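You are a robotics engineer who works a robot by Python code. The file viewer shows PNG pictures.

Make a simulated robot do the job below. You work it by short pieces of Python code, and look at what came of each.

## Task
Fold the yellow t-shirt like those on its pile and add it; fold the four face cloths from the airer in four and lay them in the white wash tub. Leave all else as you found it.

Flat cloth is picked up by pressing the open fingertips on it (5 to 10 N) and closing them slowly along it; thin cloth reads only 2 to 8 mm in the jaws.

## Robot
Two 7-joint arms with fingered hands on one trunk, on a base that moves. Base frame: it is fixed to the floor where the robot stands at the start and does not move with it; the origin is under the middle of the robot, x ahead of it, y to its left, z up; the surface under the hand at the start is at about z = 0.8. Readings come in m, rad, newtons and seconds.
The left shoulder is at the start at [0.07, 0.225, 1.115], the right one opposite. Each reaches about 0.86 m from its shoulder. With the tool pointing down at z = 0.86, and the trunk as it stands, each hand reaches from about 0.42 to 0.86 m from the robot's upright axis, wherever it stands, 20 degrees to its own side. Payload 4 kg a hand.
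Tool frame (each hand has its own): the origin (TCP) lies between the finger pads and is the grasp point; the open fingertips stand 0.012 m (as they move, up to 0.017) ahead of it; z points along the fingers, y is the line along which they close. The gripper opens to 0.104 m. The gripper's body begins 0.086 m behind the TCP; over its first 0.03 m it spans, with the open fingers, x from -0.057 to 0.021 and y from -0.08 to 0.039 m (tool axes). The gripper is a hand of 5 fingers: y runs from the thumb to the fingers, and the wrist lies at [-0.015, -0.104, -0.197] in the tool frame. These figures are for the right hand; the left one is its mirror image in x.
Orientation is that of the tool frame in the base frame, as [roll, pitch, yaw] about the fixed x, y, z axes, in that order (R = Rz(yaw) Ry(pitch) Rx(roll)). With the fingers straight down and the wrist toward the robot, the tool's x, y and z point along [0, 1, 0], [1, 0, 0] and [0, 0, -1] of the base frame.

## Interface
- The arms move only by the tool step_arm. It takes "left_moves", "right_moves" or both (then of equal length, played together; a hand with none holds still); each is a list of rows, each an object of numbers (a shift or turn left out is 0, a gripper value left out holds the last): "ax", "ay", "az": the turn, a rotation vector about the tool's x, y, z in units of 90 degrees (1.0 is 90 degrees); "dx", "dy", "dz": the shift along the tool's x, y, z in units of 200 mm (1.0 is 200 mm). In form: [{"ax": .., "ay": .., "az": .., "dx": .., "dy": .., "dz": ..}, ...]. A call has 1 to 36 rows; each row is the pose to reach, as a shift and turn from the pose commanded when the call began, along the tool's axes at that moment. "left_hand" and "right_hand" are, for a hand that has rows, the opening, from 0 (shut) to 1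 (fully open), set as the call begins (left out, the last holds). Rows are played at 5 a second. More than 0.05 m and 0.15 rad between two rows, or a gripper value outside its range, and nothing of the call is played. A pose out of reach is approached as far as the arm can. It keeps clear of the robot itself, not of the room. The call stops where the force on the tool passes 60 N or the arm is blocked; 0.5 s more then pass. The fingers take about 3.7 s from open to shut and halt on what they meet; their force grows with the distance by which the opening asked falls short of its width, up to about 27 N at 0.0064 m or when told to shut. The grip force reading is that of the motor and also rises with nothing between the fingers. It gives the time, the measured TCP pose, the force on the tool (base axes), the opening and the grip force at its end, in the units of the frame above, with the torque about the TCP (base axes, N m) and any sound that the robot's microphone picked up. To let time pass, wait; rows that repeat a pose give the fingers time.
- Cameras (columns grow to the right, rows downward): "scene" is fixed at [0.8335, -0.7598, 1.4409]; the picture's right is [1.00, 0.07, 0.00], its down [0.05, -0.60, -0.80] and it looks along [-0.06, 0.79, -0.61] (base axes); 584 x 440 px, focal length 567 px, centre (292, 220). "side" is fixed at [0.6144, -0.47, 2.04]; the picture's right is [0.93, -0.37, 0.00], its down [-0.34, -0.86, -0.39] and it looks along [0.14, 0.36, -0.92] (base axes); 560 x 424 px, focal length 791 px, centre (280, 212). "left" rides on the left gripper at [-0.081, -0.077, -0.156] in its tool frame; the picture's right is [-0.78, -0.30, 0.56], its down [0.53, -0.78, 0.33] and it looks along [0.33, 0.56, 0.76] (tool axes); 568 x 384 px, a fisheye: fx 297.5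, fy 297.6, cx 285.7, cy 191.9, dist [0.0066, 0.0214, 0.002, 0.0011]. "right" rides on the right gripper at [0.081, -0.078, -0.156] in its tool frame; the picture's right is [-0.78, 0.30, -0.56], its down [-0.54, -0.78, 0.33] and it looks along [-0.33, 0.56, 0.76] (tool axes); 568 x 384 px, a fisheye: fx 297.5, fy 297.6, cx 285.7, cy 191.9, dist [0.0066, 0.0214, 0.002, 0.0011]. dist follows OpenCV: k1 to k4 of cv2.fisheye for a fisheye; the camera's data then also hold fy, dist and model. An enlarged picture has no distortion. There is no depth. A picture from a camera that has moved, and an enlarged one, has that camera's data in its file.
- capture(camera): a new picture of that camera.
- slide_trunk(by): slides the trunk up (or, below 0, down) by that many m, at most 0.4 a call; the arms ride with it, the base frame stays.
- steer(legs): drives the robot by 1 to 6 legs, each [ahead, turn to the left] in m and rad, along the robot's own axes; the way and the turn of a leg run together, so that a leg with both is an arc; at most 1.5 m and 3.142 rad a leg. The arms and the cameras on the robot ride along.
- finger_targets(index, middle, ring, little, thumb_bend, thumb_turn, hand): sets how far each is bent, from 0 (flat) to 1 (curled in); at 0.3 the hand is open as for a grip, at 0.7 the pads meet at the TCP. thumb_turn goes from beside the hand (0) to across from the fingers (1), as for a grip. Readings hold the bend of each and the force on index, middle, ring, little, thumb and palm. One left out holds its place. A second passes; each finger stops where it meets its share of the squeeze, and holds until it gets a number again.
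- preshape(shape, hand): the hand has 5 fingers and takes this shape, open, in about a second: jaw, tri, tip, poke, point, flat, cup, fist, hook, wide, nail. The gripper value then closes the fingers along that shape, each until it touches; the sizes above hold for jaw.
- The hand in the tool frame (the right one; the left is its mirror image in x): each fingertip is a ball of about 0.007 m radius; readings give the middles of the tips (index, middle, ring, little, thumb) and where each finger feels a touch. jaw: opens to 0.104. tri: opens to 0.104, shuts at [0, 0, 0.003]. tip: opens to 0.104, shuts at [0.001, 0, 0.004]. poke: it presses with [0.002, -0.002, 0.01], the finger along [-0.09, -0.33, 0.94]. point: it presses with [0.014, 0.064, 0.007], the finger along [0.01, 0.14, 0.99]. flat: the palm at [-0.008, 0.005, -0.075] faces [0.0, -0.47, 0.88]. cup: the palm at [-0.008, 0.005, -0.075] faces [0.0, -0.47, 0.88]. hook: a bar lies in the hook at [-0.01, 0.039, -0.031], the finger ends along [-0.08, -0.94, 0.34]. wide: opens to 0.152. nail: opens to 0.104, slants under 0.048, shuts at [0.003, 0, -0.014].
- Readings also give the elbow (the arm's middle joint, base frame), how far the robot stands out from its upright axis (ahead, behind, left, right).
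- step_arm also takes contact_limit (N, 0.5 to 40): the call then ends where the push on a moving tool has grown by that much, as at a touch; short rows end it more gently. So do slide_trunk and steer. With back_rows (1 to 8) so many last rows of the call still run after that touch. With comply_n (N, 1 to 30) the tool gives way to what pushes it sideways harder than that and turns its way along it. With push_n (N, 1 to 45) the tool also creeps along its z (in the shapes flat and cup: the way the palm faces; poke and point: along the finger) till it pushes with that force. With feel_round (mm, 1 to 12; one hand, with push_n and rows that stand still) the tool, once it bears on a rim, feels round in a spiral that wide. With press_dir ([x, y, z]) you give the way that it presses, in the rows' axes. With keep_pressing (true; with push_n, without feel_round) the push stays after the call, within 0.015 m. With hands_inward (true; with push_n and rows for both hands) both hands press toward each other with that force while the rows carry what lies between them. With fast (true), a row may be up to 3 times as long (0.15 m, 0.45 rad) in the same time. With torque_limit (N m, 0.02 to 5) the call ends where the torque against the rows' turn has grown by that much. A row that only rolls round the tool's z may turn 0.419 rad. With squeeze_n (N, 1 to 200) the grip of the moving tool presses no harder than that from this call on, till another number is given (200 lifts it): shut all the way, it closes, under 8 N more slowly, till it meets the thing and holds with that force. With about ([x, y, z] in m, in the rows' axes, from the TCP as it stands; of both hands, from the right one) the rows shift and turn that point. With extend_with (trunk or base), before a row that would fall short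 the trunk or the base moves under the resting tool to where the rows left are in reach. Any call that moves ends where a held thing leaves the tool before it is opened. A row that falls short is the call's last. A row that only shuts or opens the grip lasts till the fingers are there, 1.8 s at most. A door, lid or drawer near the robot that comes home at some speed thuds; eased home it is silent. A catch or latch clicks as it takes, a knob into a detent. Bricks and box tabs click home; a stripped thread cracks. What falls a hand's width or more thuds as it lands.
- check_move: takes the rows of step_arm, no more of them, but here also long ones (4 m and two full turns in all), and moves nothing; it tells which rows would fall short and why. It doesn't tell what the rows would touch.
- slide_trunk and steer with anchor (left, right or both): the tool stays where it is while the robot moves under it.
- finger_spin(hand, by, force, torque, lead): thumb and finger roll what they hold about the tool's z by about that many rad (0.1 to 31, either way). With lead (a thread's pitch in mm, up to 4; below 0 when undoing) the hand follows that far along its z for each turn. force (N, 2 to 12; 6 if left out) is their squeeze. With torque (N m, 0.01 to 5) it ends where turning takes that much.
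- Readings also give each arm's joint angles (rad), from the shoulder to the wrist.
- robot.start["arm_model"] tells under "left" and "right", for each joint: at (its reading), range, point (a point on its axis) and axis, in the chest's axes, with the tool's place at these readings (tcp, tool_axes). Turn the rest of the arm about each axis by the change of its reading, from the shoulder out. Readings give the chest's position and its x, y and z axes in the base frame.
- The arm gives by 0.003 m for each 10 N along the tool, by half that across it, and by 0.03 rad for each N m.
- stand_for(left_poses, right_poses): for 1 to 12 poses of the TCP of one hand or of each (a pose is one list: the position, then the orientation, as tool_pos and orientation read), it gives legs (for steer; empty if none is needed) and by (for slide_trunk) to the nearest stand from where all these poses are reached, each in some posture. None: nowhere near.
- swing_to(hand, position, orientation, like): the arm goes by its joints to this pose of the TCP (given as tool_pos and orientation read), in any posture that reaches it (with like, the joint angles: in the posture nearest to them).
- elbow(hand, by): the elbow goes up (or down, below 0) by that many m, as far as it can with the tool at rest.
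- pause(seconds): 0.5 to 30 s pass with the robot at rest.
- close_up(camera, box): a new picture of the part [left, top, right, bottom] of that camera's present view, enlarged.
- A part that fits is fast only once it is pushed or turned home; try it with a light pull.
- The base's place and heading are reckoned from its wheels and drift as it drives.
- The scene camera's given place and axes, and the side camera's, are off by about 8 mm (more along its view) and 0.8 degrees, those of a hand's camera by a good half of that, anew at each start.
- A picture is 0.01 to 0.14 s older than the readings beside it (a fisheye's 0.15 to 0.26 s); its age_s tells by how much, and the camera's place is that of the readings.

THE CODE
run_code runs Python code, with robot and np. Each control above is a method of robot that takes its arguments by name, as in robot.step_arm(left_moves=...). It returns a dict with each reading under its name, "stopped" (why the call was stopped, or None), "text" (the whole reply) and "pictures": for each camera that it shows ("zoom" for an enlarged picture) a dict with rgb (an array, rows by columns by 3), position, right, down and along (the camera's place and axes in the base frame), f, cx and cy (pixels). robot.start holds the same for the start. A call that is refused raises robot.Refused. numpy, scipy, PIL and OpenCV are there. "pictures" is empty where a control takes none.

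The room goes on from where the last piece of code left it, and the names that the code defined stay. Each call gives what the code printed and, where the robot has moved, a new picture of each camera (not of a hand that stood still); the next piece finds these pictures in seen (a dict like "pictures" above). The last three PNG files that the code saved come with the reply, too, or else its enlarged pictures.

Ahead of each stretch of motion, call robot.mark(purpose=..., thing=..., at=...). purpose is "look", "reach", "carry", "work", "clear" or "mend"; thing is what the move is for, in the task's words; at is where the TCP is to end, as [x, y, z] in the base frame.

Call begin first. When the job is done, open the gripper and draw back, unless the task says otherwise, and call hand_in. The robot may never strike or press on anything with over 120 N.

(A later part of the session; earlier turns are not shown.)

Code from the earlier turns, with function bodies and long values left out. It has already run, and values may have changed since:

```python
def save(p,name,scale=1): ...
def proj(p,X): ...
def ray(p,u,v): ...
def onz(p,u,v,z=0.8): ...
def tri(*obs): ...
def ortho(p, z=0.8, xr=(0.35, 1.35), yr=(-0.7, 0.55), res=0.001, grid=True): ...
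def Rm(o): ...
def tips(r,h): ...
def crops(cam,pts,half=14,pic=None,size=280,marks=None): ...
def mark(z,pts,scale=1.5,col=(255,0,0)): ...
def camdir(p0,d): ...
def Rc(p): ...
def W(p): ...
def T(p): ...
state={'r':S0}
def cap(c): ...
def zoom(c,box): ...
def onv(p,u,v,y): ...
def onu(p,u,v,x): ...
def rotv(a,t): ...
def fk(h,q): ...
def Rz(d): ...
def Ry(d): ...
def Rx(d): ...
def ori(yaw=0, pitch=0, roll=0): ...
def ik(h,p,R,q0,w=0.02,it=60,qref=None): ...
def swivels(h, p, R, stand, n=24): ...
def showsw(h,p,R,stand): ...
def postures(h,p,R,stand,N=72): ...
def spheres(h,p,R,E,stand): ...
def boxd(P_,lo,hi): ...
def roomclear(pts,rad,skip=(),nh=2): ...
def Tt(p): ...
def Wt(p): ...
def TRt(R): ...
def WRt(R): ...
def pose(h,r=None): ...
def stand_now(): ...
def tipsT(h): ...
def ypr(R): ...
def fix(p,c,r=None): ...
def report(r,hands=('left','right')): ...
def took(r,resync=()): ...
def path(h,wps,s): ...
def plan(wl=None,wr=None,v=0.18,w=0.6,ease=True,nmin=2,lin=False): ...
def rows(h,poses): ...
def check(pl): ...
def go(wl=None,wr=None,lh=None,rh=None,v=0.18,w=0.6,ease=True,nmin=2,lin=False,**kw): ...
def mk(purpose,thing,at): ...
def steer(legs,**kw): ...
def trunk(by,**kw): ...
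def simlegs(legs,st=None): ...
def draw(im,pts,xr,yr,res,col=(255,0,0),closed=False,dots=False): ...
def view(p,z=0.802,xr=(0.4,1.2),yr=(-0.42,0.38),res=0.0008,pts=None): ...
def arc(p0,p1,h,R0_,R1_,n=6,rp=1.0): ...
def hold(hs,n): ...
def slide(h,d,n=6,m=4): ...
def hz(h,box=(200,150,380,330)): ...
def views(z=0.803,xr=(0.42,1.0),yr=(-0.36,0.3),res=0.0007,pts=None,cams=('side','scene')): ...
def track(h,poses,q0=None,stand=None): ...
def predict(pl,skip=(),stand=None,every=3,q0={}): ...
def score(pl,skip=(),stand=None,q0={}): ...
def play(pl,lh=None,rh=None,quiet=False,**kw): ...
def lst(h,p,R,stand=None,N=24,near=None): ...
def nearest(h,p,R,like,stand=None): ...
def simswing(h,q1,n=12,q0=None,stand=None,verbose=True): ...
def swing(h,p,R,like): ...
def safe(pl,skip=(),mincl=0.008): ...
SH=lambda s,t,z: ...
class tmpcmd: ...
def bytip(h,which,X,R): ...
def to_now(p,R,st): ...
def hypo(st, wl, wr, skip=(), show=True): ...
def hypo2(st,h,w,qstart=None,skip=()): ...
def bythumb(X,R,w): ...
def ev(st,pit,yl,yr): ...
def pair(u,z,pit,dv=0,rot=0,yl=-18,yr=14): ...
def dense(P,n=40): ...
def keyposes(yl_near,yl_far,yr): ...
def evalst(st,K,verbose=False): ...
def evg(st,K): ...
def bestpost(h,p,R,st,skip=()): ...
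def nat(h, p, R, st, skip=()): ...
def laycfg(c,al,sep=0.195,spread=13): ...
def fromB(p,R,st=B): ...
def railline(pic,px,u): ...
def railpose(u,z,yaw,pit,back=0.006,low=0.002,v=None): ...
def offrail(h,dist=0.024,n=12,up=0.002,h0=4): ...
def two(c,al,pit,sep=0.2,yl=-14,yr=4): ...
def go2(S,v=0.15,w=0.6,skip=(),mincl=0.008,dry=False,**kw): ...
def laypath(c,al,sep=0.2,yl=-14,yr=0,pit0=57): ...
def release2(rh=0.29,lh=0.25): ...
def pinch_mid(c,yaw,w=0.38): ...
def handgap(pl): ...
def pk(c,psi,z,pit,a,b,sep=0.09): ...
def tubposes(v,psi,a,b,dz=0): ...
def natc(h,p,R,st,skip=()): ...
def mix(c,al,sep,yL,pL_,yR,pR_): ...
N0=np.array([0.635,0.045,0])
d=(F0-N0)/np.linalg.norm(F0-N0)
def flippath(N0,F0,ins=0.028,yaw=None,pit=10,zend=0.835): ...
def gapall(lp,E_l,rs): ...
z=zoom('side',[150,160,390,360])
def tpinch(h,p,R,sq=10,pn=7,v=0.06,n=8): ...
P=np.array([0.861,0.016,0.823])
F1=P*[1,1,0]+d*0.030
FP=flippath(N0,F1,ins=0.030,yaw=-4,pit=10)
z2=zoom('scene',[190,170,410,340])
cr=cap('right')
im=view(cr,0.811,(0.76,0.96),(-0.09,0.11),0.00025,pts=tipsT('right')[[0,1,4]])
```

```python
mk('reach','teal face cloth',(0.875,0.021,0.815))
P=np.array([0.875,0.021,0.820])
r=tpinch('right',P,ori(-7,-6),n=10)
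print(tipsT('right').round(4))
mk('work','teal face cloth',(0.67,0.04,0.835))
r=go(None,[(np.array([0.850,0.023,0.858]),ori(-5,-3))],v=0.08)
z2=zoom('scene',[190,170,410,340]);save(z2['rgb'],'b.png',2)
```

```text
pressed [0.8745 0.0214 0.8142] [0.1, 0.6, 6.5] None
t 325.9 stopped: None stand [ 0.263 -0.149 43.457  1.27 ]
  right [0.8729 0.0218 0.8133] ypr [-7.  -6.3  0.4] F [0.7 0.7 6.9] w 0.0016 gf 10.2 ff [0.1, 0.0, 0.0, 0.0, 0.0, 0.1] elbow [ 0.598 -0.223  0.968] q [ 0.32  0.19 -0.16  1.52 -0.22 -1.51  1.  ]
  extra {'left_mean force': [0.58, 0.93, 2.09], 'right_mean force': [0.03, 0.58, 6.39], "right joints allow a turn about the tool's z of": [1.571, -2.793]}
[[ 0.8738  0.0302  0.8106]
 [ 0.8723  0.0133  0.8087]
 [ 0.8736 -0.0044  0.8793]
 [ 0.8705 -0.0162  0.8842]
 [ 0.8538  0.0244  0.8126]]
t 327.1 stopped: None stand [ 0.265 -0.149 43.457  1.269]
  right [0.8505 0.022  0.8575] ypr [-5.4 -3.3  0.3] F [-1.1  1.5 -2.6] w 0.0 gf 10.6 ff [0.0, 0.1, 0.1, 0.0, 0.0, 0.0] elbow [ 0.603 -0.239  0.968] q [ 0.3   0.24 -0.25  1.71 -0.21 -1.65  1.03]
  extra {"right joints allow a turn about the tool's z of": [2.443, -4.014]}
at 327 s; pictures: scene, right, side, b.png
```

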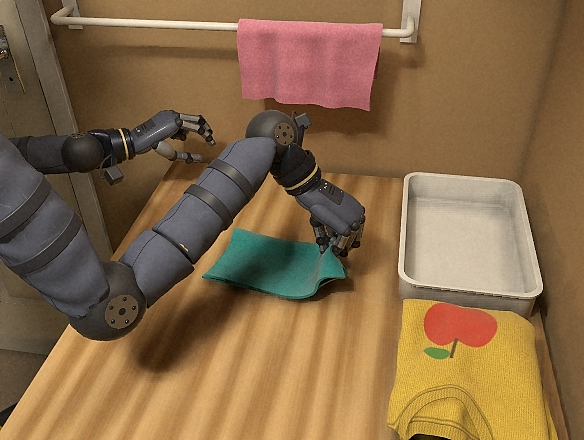

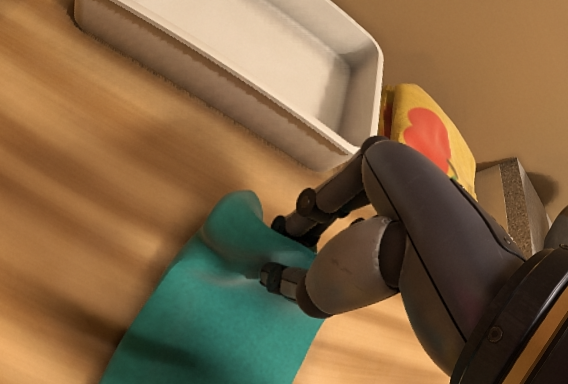

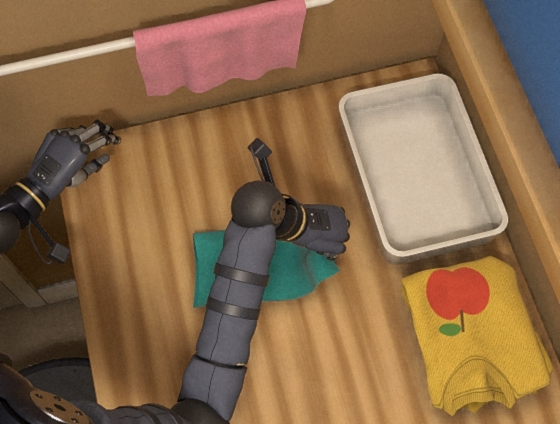

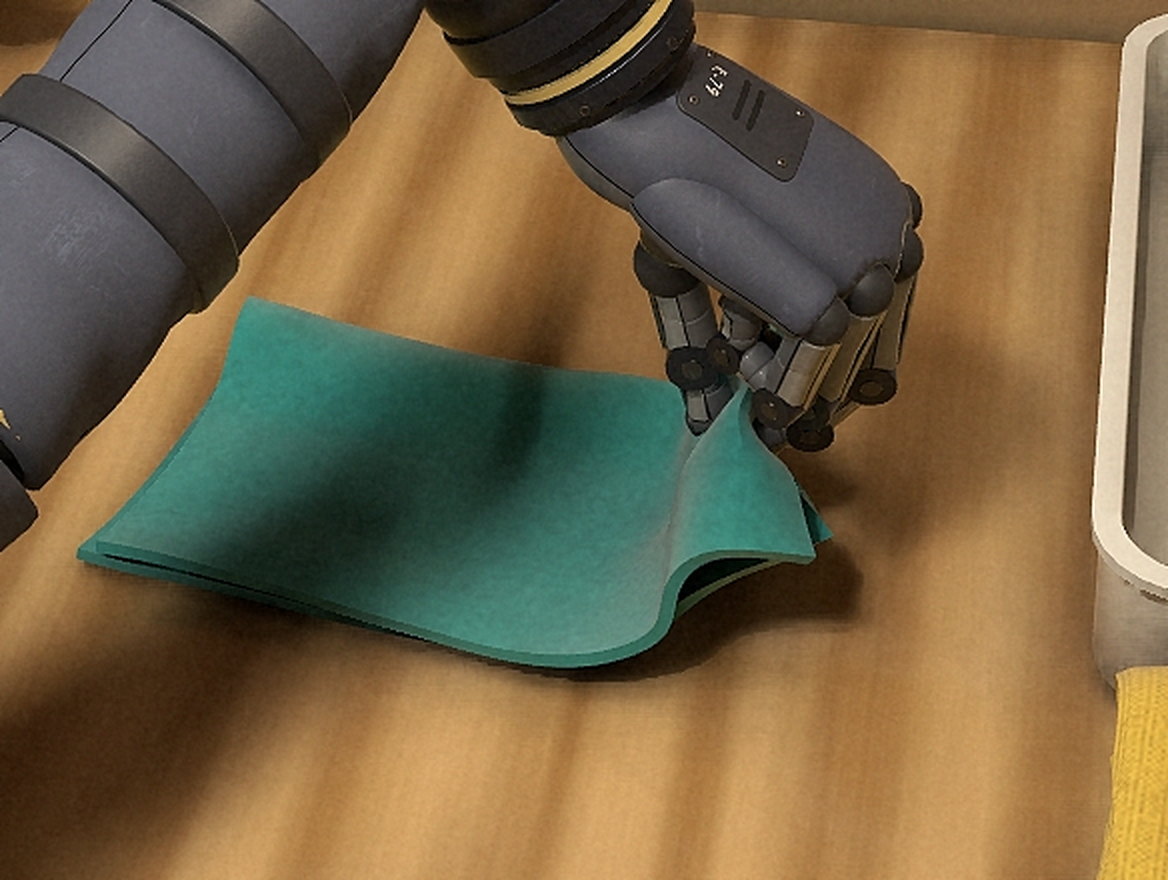

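```python
a=onz(z2,78/2,560/2,0.801);b=onz(z2,248/2,298/2,0.818);print(a,b,onz(z2,97/2,543/2,0.811))
s=cap('side');print(onz(s,195,307,0.804),onz(s,194,233,0.81))
N0=np.array([0.639,0.045,0]);d=np.array([0.993,-0.118,0])
El=Tt(state['r']['left_elbow'])
for yaw,pit in [(-4,20),(5,30),(12,35),(15,40),(20,40)]:
    print(yaw,pit,gapall(pose('left'),El,[(N0+d*0.045+[0,0,0.84],ori(yaw,pit)),(N0+d*0.02+[0,0,0.88],ori(yaw,pit-10))]),natc('right',N0+d*0.045+[0,0,0.84],ori(yaw,pit),stand_now(),skip=('table',)))
```

```text
[ 0.62945162 -0.01444604  0.801     ] [0.65624609 0.10528596 0.818     ] [ 0.63739441 -0.01604086  0.811     ]
[ 0.63263023 -0.01586907  0.804     ] [0.65926695 0.1069609  0.81      ]
-4 20 [np.float64(0.022), np.float64(0.071)] (np.float64(0.38), (0.106, 'counter5'), array([ 0.47, -0.27,  0.94]), array([-0.1,  0. , -0.7,  1.9, -1. , -1.6,  1.3]))
5 30 [np.float64(0.01), np.float64(0.042)] (np.float64(0.52), (0.08, 'counter5'), array([ 0.47, -0.3 ,  0.94]), array([-0.1,  0.1, -0.7,  1.9, -1.1, -1.5,  1.4]))
12 35 [np.float64(-0.009), np.float64(0.02)] (np.float64(0.51), (0.091, 'counter5'), array([ 0.44, -0.32,  0.95]), array([-0.2,  0.1, -0.6,  1.9, -1.3, -1.2,  1.4]))
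15 40 [np.float64(-0.012), np.float64(0.004)] (np.float64(0.52), (0.093, 'counter5'), array([ 0.44, -0.33,  0.95]), array([-0.3,  0.1, -0.6,  1.8, -1.4, -1.1,  1.5]))
20 40 [np.float64(-0.007), np.float64(0.006)] (np.float64(0.49), (0.109, 'counter5'), array([ 0.42, -0.34,  0.95]), array([-0.3,  0.1, -0.5,  1.9, -1.4, -1. ,  1.4]))
at 327 s; pictures: none, as the robot has not moved
```

```python
N0=np.array([0.643,0.045,0])
LPARK=(np.array([0.505,0.25,0.885]),ori(32,50))
wr=[(N0+d*s_+[0,0,zz],ori(yw,pt)) for s_,zz,yw,pt in[(0.165,0.888,-3,5),(0.115,0.893,0,16),(0.07,0.872,3,28),(0.040,0.843,5,35)]]
p0,R0_=pose('left')
wl=[(p0+(LPARK[0]-p0)*t,ori(37-5*t,50)) for t in (0.35,0.75,0.95,1.0)]
pl=plan(wl,wr,v=0.10,w=0.5);print(len(pl['left']),handgap(pl))
assert handgap(pl)>0.025
mk('work','teal face cloth',wr[-1][0])
r=play(safe(pl,skip=('table',)))
z=zoom('side',[150,160,390,360]);save(z['rgb'],'a.png',2)
z2=zoom('scene',[150,170,370,340]);save(z2['rgb'],'b.png',2)
```

```text
12 0.047
{'left': ((0.073, 'wall15'), 'err 0.000', 'dq 0.04', 'lim 0.51', array([0.02, 0.06, 0.97]), array([-0.4 ,  0.32, -0.39,  2.  , -1.49, -0.28,  1.62])), 'right': ((0.054, 'counter5'), 'err 0.000', 'dq 0.13', 'lim 0.29', array([ 0.51, -0.3 ,  0.94]), array([-0.02,  0.22, -0.89,  1.82, -1.13, -1.6 ,  1.51]))}
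t 330.3 stopped: None stand [ 0.265 -0.149 43.457  1.27 ]
  left [0.5057 0.2491 0.8848] ypr [32.1 49.9  0. ] F [-0.1  1.1 -0.6] w 0.0253 gf 0.1 ff [0.0, 0.0, 0.0, 0.1, 0.0, 0.1] elbow [0.015 0.068 0.973] q [-0.39  0.35 -0.42  2.   -1.48 -0.31  1.63]
  right [0.6826 0.0412 0.8432] ypr [ 4.9 34.9 -0.2] F [ 0.7 -0.2 -1.2] w 0.0 gf 10.1 ff [0.0, 0.0, 0.1, 0.1, 0.0, 0.0] elbow [ 0.512 -0.3    0.944] q [-0.02  0.22 -0.88  1.82 -1.14 -1.6   1.51]
  extra {"left joints allow a turn about the tool's z of": [5.061, -0.873], "right joints allow a turn about the tool's z of": [0.873, -5.934]}
at 330 s; pictures: scene, right, left, side, a.png, b.png
```

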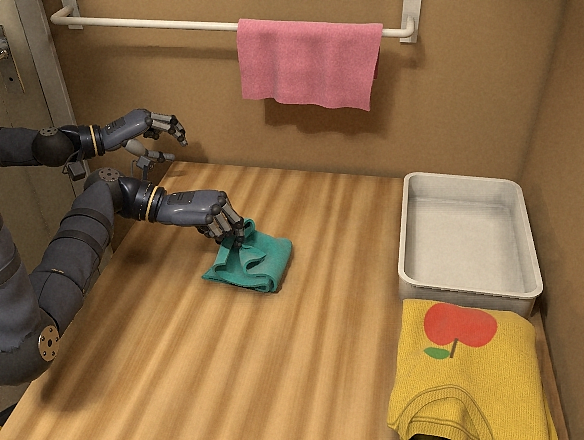

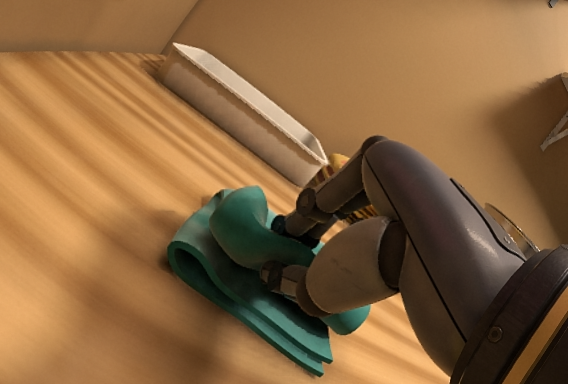

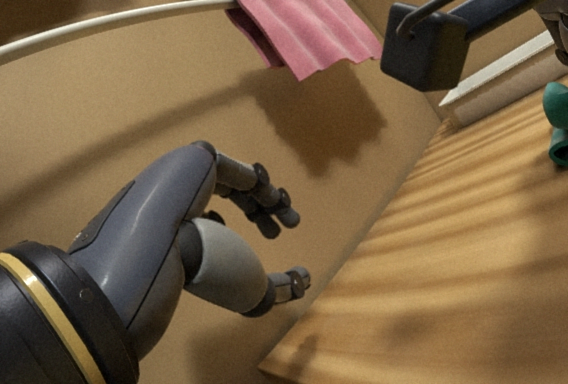

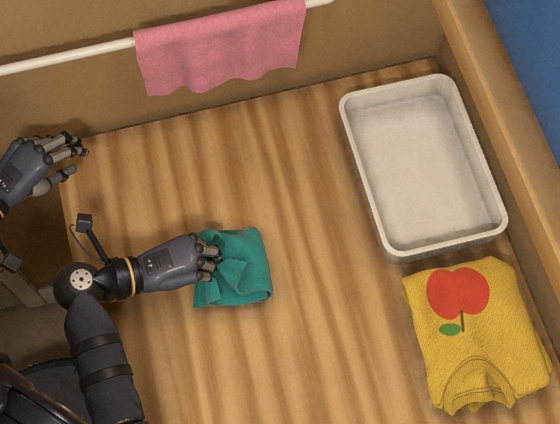

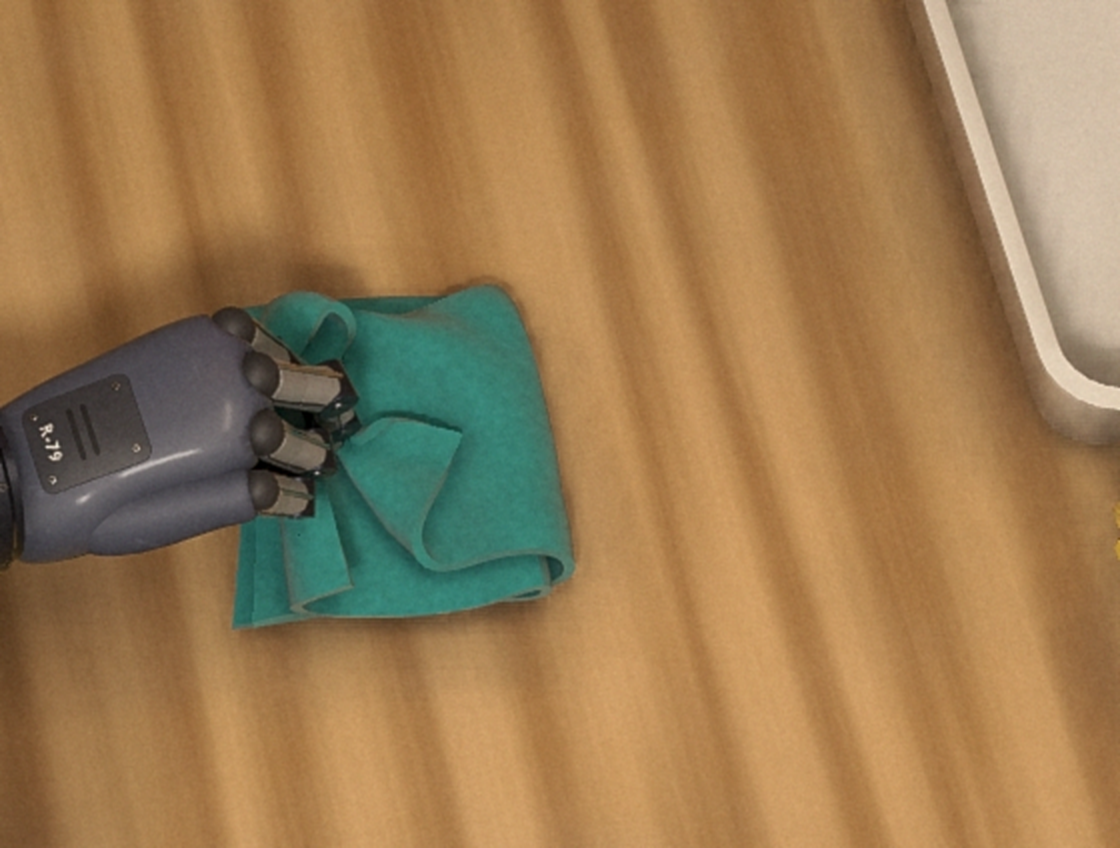

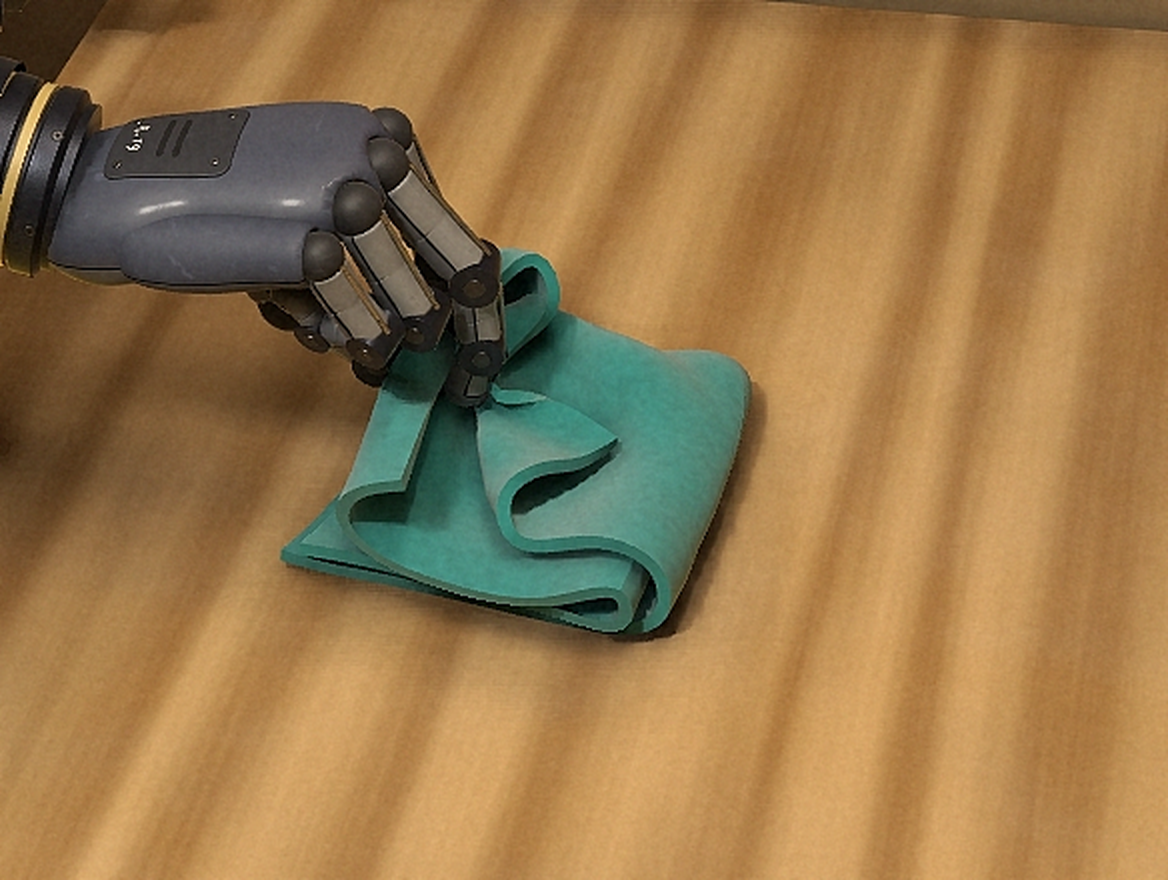

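```python
a=onz(z,233/2,628/2,0.804);b=onz(z,574/2,565/2,0.815);c=onz(z,535/2,360/2,0.815);print(a,b,c,(b-a)@d,(c-a)@d)
print(tri((z,460/2,432/2),(z2,618/2,438/2)),tri((z,352/2,586/2),(z2,407/2,480/2)),tipsT('right').round(3))
```

```text
[ 0.62892243 -0.01682187  0.804     ] [ 0.75914421 -0.02974205  0.815     ] [0.76595759 0.05430975 0.815     ] 0.1308348054985173 0.1276823761692144
(array([0.73031634, 0.02846077, 0.8289269 ]), [0.0005, 0.0005]) (array([ 0.67682067, -0.02710212,  0.85230355]), [0.0012, 0.0012]) [[0.685 0.05  0.84 ]
 [0.683 0.032 0.84 ]
 [0.644 0.013 0.896]
 [0.641 0.    0.898]
 [0.671 0.04  0.831]]
at 330 s; pictures: none, as the robot has not moved
```

```python
p=pose('right')[0]-d*0.016+[0,-0.002,0.0]
pl=plan(None,[(p,ori(6,38))],v=0.05);print(handgap({'left':[pose('left')],'right':[(p-d*0.03+[0,0,0.04],ori(6,25))]}),handgap({'left':[pose('left')],'right':[pl['right'][-1]]}))
r=play(pl,quiet=True)
mk('clear','teal face cloth',p-d*0.02+[0,0,0.05])
R=pose('right')[1]
r=play({'right':slide('right',R@np.array([0,0.004,-0.006]),4,0)},rh=0.36,quiet=True)
r=go(None,[(p-d*0.018+[0,0,0.05],ori(3,20))],v=0.09)
z=zoom('side',[150,160,390,360]);save(z['rgb'],'a.png',2)
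z2=zoom('scene',[150,170,370,340]);save(z2['rgb'],'b.png',2)
```

```text
0.059 0.034
t 333.6 stopped: None stand [ 0.265 -0.149 43.457  1.27 ]
  right [0.6487 0.0444 0.8935] ypr [ 3.1 19.9  0.2] F [ 0.3 -1.7 -2.2] w 0.0378 gf 0.0 ff [0.1, 0.0, 0.0, 0.0, 0.0, 0.0] elbow [ 0.489 -0.273  0.94 ] q [-0.02  0.1  -0.81  2.06 -0.96 -1.76  1.21]
  extra {"right joints allow a turn about the tool's z of": [0.524, -5.934]}
at 334 s; pictures: scene, right, side, a.png, b.png
```

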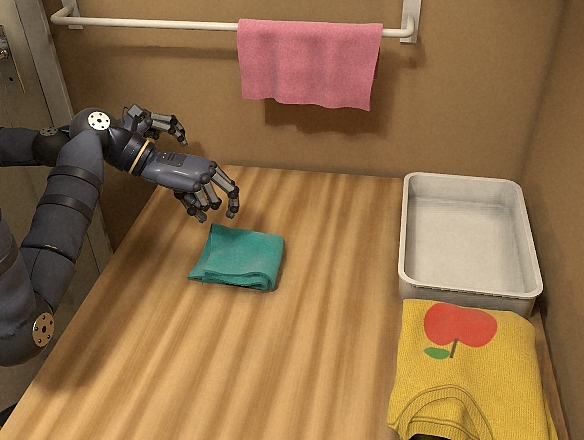

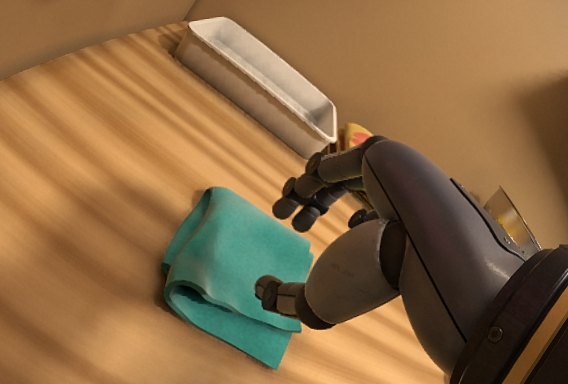

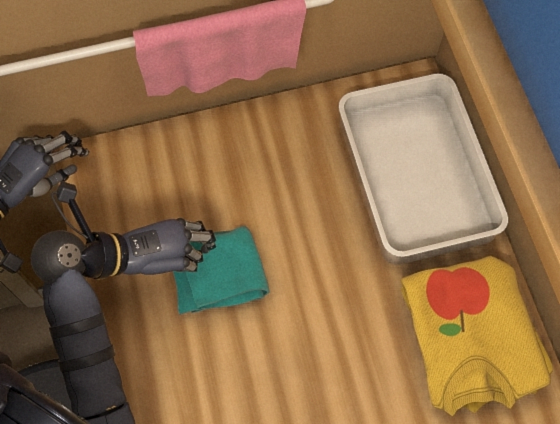

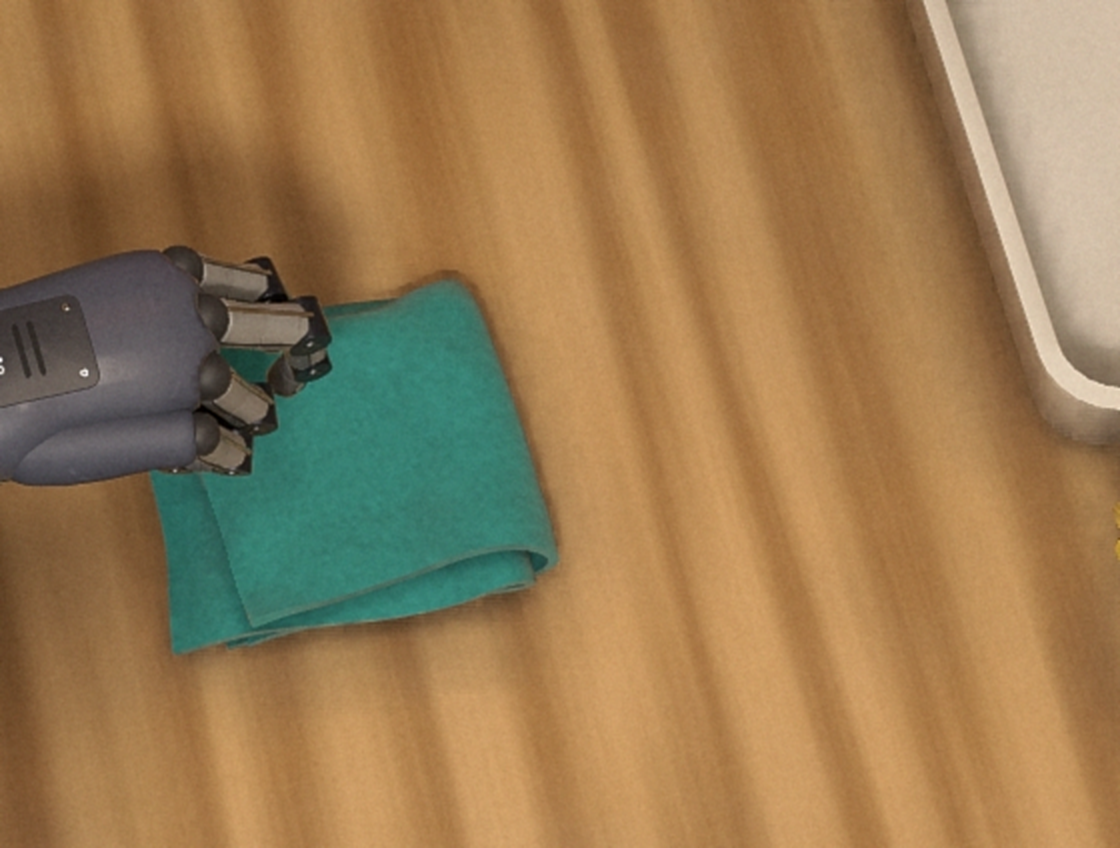

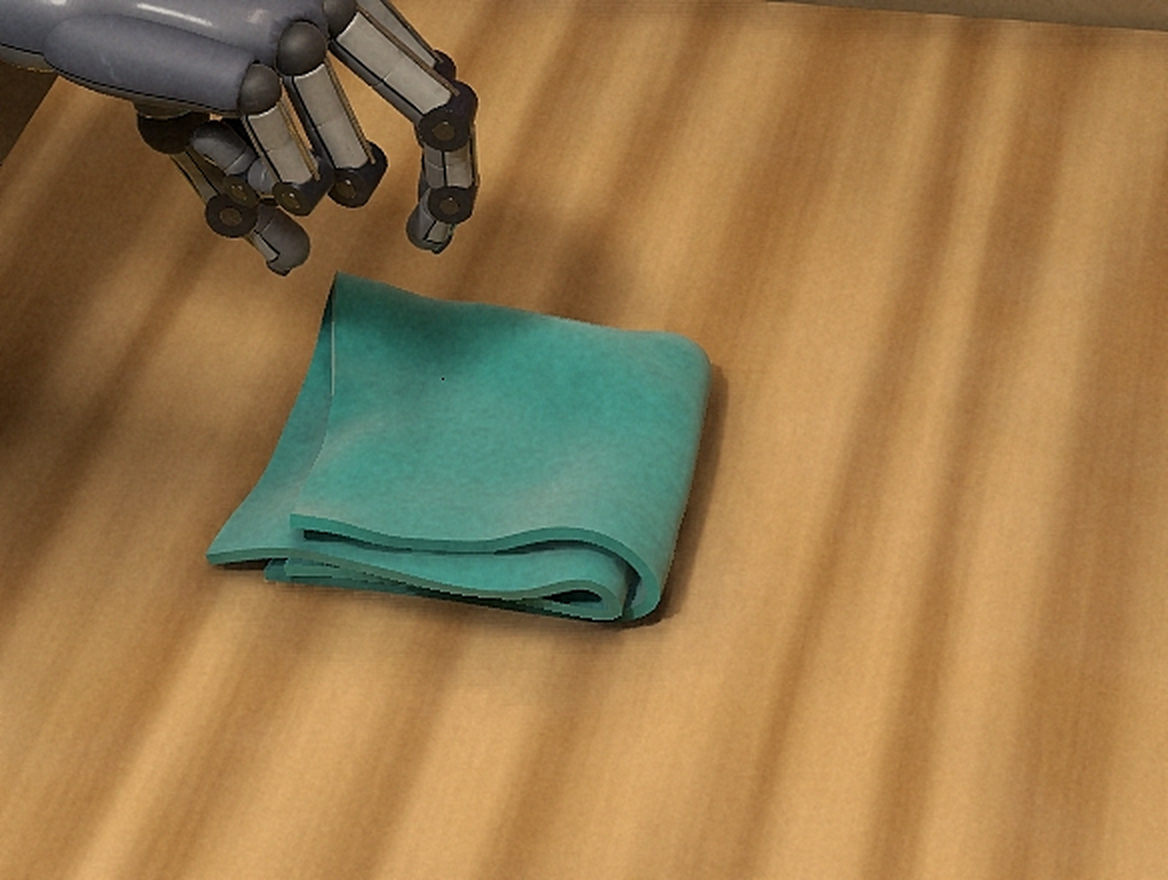

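```python
print('L2',tri((z,174/2,655/2),(z2,208/2,556/2)))
print('L4',tri((z,230/2,646/2),(z2,265/2,578/2)))
print('L1',tri((z,253/2,626/2),(z2,291/2,517/2)))
print('spine',onz(z,557/2,555/2,0.815),onz(z,470/2,290/2,0.815))
cr=cap('right');im=view(cr,0.812,(0.56,0.80),(-0.07,0.15),0.00025);save(im,'a.png',1)
zr=zoom('right',[140,170,340,384]);save(zr['rgb'],'b.png',2)
```

```text
L2 (array([ 0.60581392, -0.02136226,  0.80543367]), [0.0007, 0.0007])
L4 (array([ 0.62574237, -0.02256907,  0.80041373]), [0.0005, 0.0005])
L1 (array([ 0.63766878, -0.02595032,  0.83079141]), [0.0008, 0.0008])
spine [ 0.75394769 -0.02425191  0.815     ] [0.74883097 0.08926843 0.815     ]
at 334 s; pictures: a.png, b.png
```

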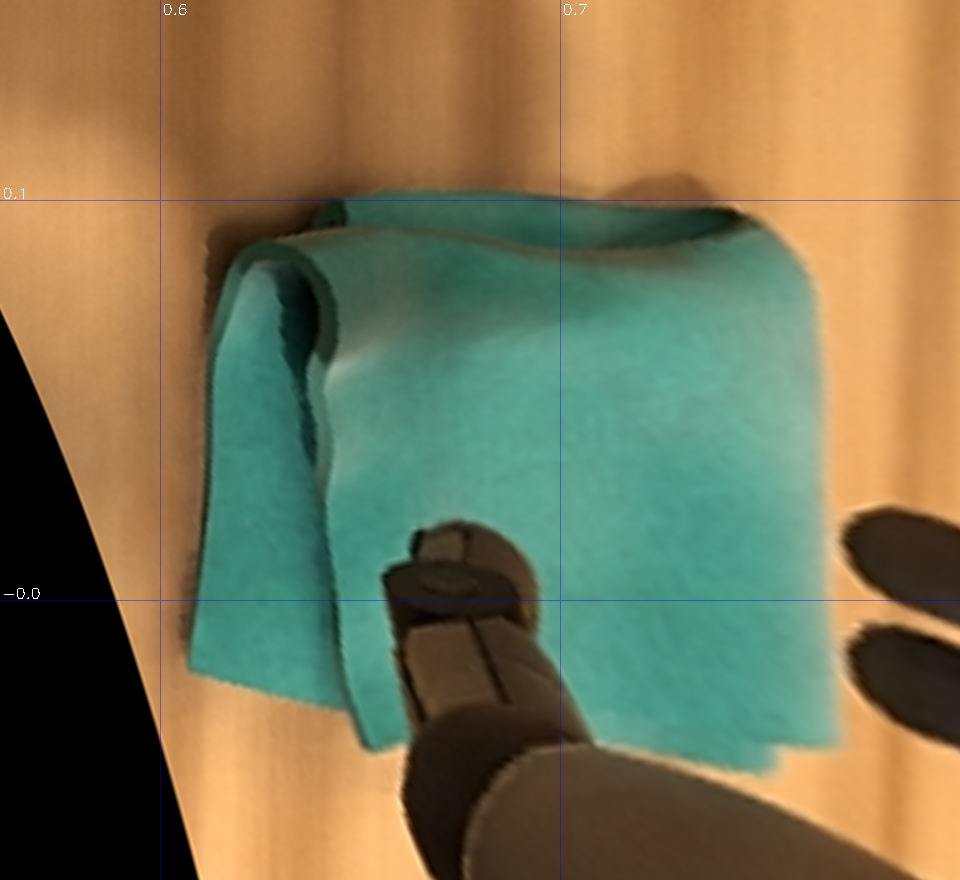

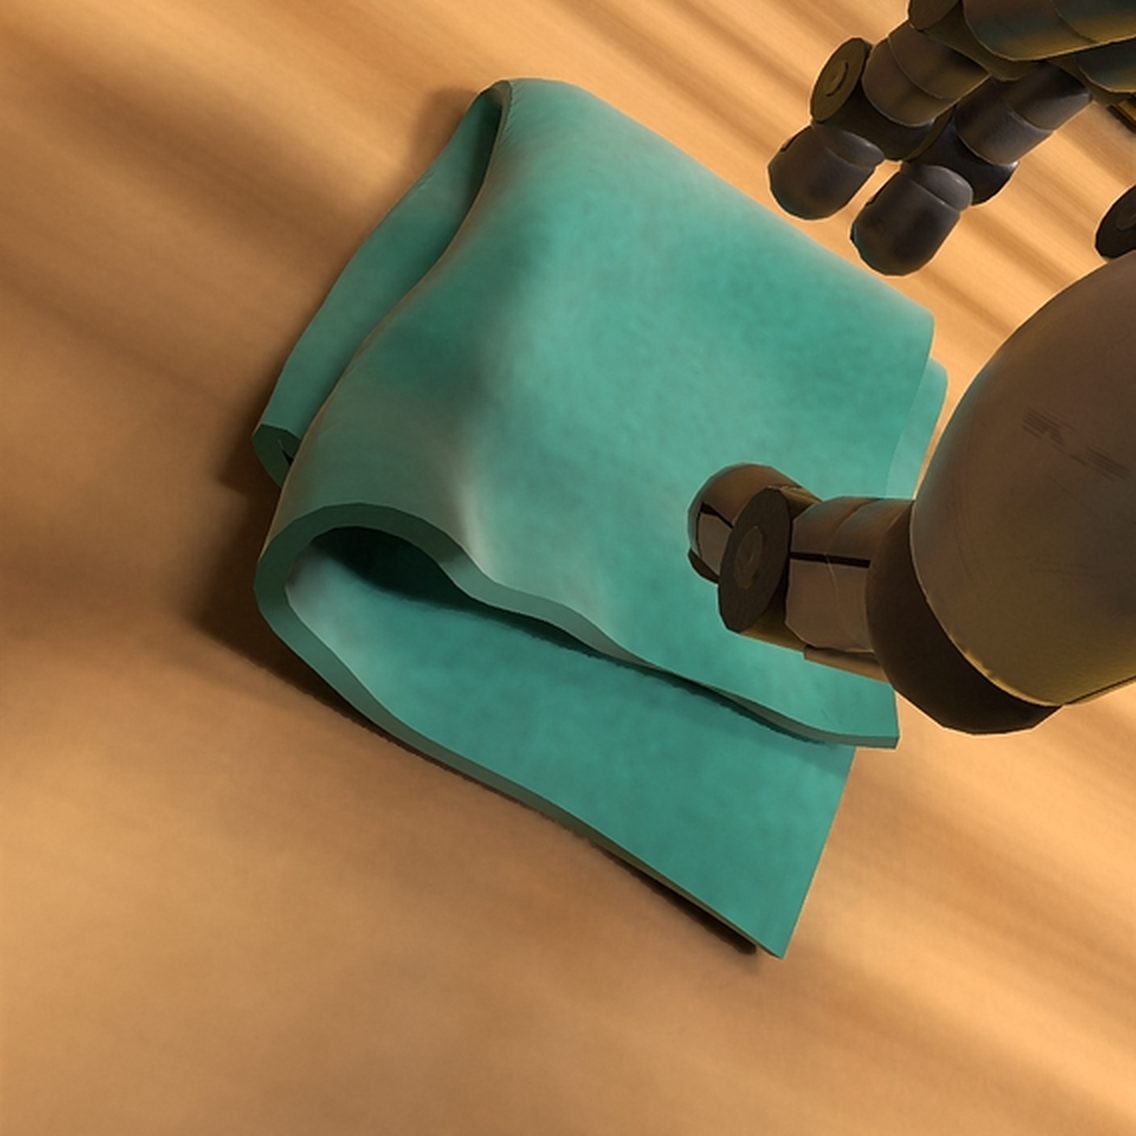

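```python
def edgepose(Fxy,yaw,gap,hF=0.013,dz=0,pmax=32):
    # fingertips' middle over Fxy, hF above the table; thumb on the table
    pit=min(pmax,np.degrees(np.arcsin(min(1,(hF+0.0015)/gap))));R=ori(yaw,pit)
    tip=np.array([Fxy[0],Fxy[1],0.7994+0.007+hF+dz])
    return tip-R@np.array([0,gap/2,0.0045]),R
Fxy=(0.671,0.022);yw=15;g0=0.080
mk('reach','teal face cloth',edgepose(Fxy,yw,g0)[0])
pl=plan(None,[edgepose(Fxy,yw,g0,dz=0.035),edgepose(Fxy,yw,g0,dz=0.008)],v=0.08)
print(handgap({'right':pl['right'],'left':[pose('left')]*len(pl['right'])}))
r=play(safe(pl,skip=('table',)),rh=(g0-0.0155)/0.104,quiet=True)
r=play(hold(['right'],6),push_n=6)
print(tipsT('right').round(4),edgepose(Fxy,yw,g0)[0])
z2=zoom('scene',[150,190,330,320]);save(z2['rgb'],'b.png',2)
zr=zoom('right',[170,150,380,360]);save(zr['rgb'],'a.png',2)
```

```text
0.063
{'right': ((0.036, 'counter5'), 'err 0.000', 'dq 0.10', 'lim 0.26', array([ 0.5 , -0.35,  0.95]), array([-0.15,  0.29, -0.75,  2.1 , -0.69, -1.53,  1.23]))}
t 336.8 stopped: None stand [ 0.264 -0.149 43.457  1.27 ]
  right [0.6327 0.0123 0.819 ] ypr [15.  10.3  0. ] F [-0.9 -0.5  5.7] w 0.0652 gf 0.1 ff [0.1, 0.1, 0.1, 0.1, 5.2, 0.0] elbow [ 0.499 -0.345  0.951] q [-0.16  0.28 -0.75  2.08 -0.69 -1.52  1.24]
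  extra {'left_mean force': [-0.02, 1.21, -0.61], 'right_mean force': [-1.43, 0.97, 3.5], 'right_touch': [None, None, None, None, [0.0025, -0.0444, 0.0117]], "right joints allow a turn about the tool's z of": [0.873, -5.76]}
[[ 0.6689  0.0305  0.8227]
 [ 0.6742  0.0136  0.822 ]
 [ 0.6235 -0.0156  0.8715]
 [ 0.6241 -0.0282  0.8787]
 [ 0.595   0.0025  0.8093]] [0.63221508 0.01160761 0.81657547]
at 337 s; pictures: scene, right, side, b.png, a.png
```

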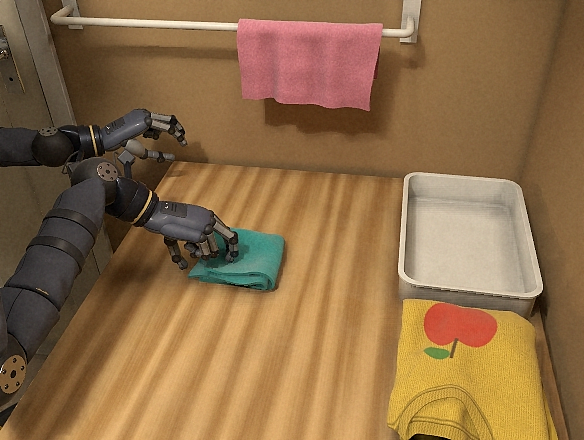

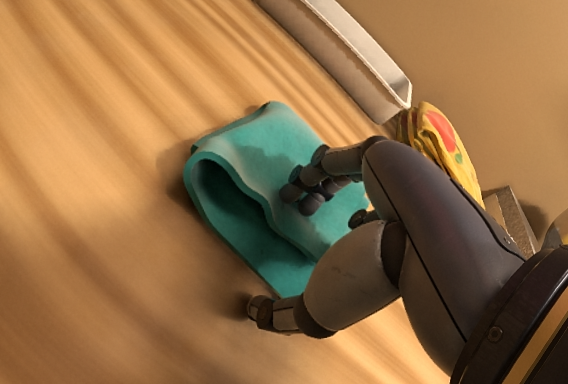

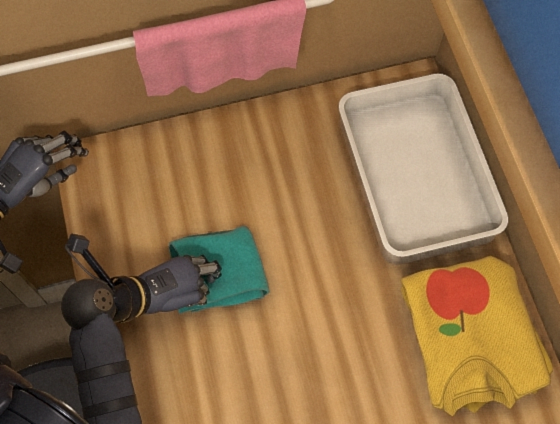

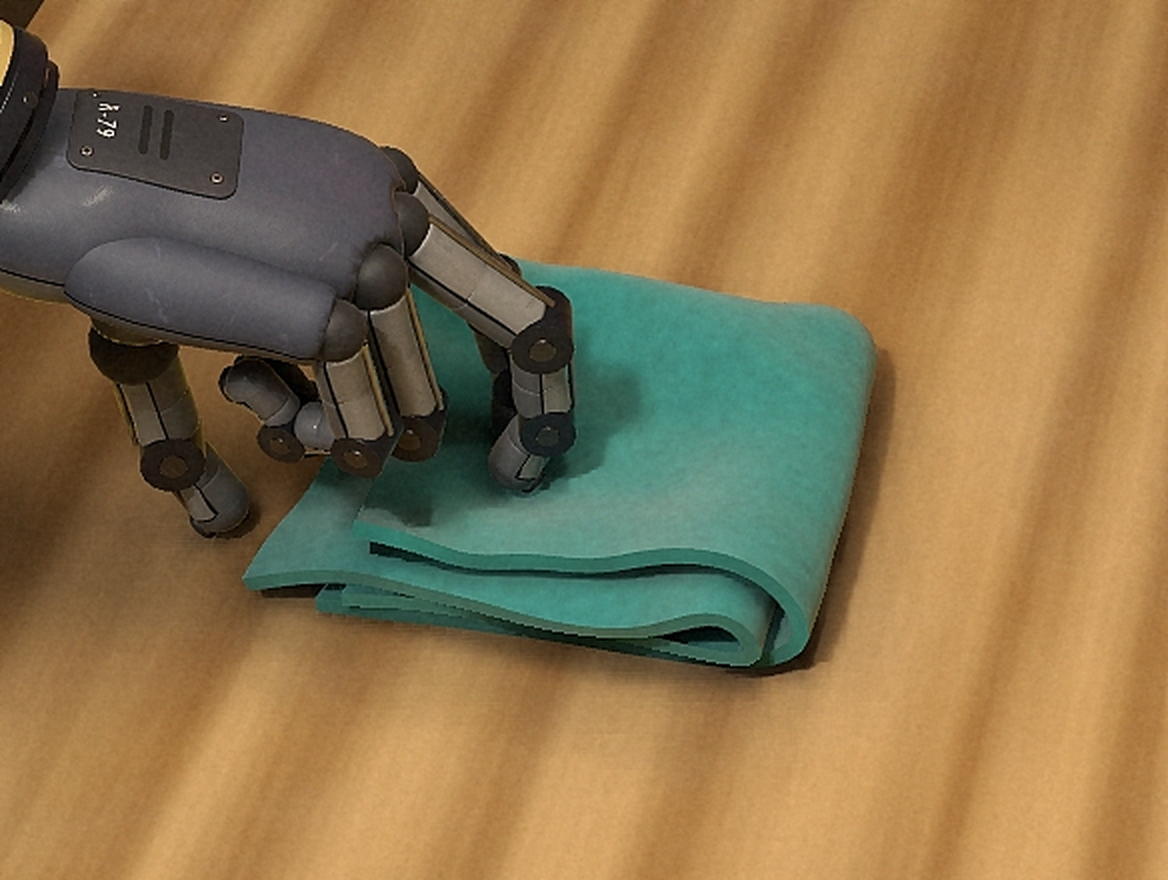

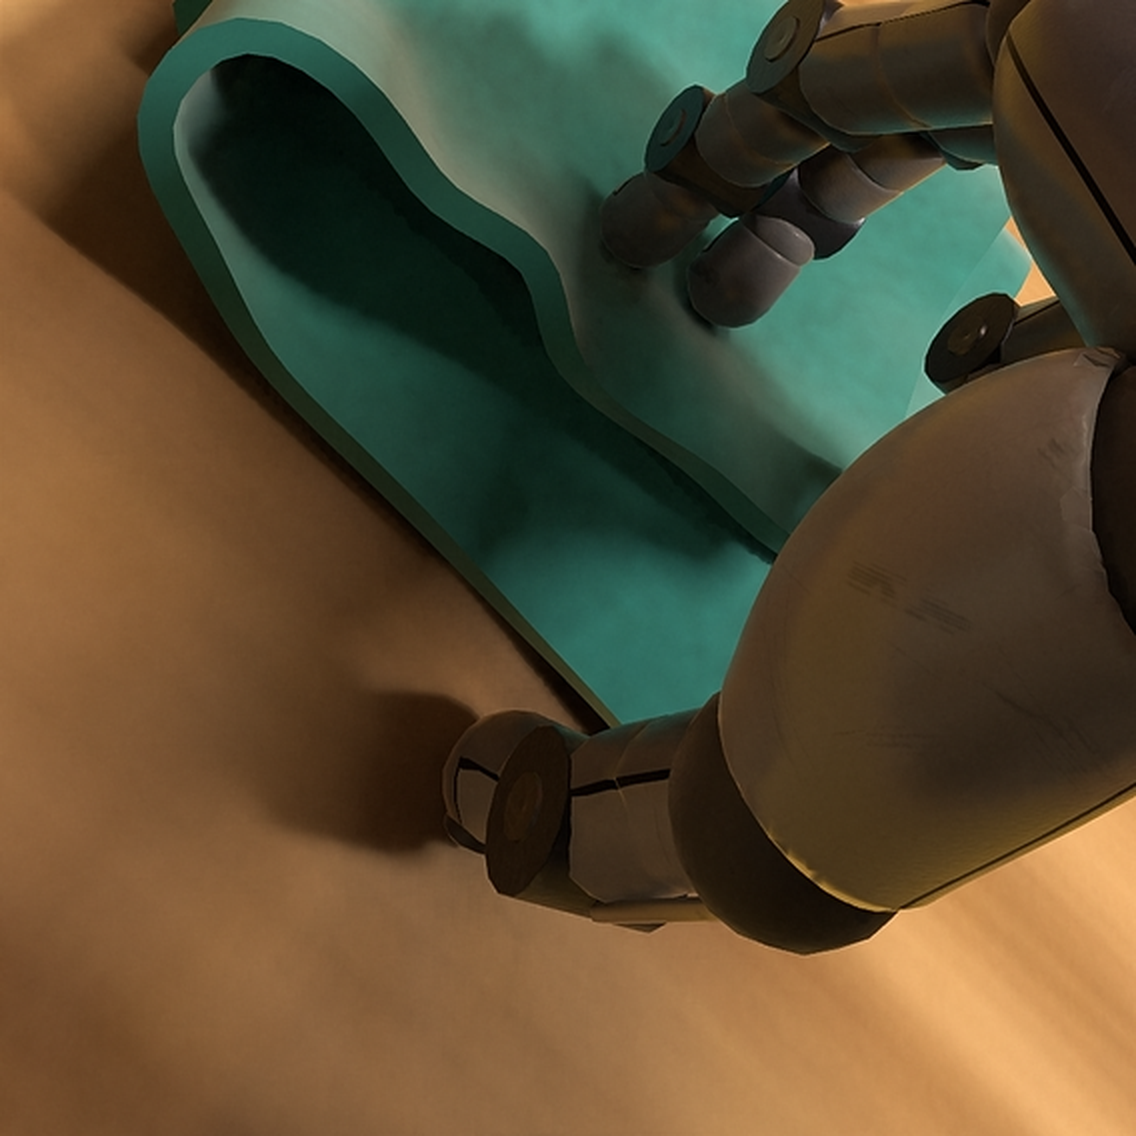

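```python
def sweep(Fxy,yaw,ga,gb,dz=0.0015,lead=0,tail=1,**kw):
    n=int(np.ceil((ga-gb)/0.0056))
    gs=[ga]*lead+list(np.linspace(ga,gb,n+1)[1:])+[gb]*tail
    return {'right':[edgepose(Fxy,yaw,g,dz=dz,**kw) for g in gs]}
mk('reach','teal face cloth',edgepose(Fxy,yw,0.024)[0])
r=play(sweep(Fxy,yw,0.080,0.040),rh=(0.040-0.0155)/0.104,push_n=5,squeeze_n=10,press_dir=[float(x) for x in pose('right')[1].T@np.array([0,0,-1.])])
print(tipsT('right').round(4))
z2=zoom('scene',[150,190,330,320]);save(z2['rgb'],'b.png',2)
zr=zoom('right',[170,150,380,360]);save(zr['rgb'],'a.png',2)
```

```text
t 339.1 stopped: None stand [ 0.264 -0.149 43.457  1.27 ]
  right [0.6514 0.0166 0.8175] ypr [15.  21.3  0.2] F [-2.8 -0.8  3. ] w 0.0192 gf 1.2 ff [0.0, 0.1, 0.0, 0.1, 0.1, 0.1] elbow [ 0.502 -0.352  0.953] q [-0.16  0.3  -0.8   2.   -0.9  -1.43  1.37]
  extra {"right joints allow a turn about the tool's z of": [0.873, -5.76]}
[[ 0.6636  0.0285  0.8198]
 [ 0.6672  0.011   0.8202]
 [ 0.6303 -0.0145  0.8715]
 [ 0.6312 -0.0268  0.8761]
 [ 0.6375  0.0151  0.8104]]
at 339 s; pictures: scene, right, side, b.png, a.png
```

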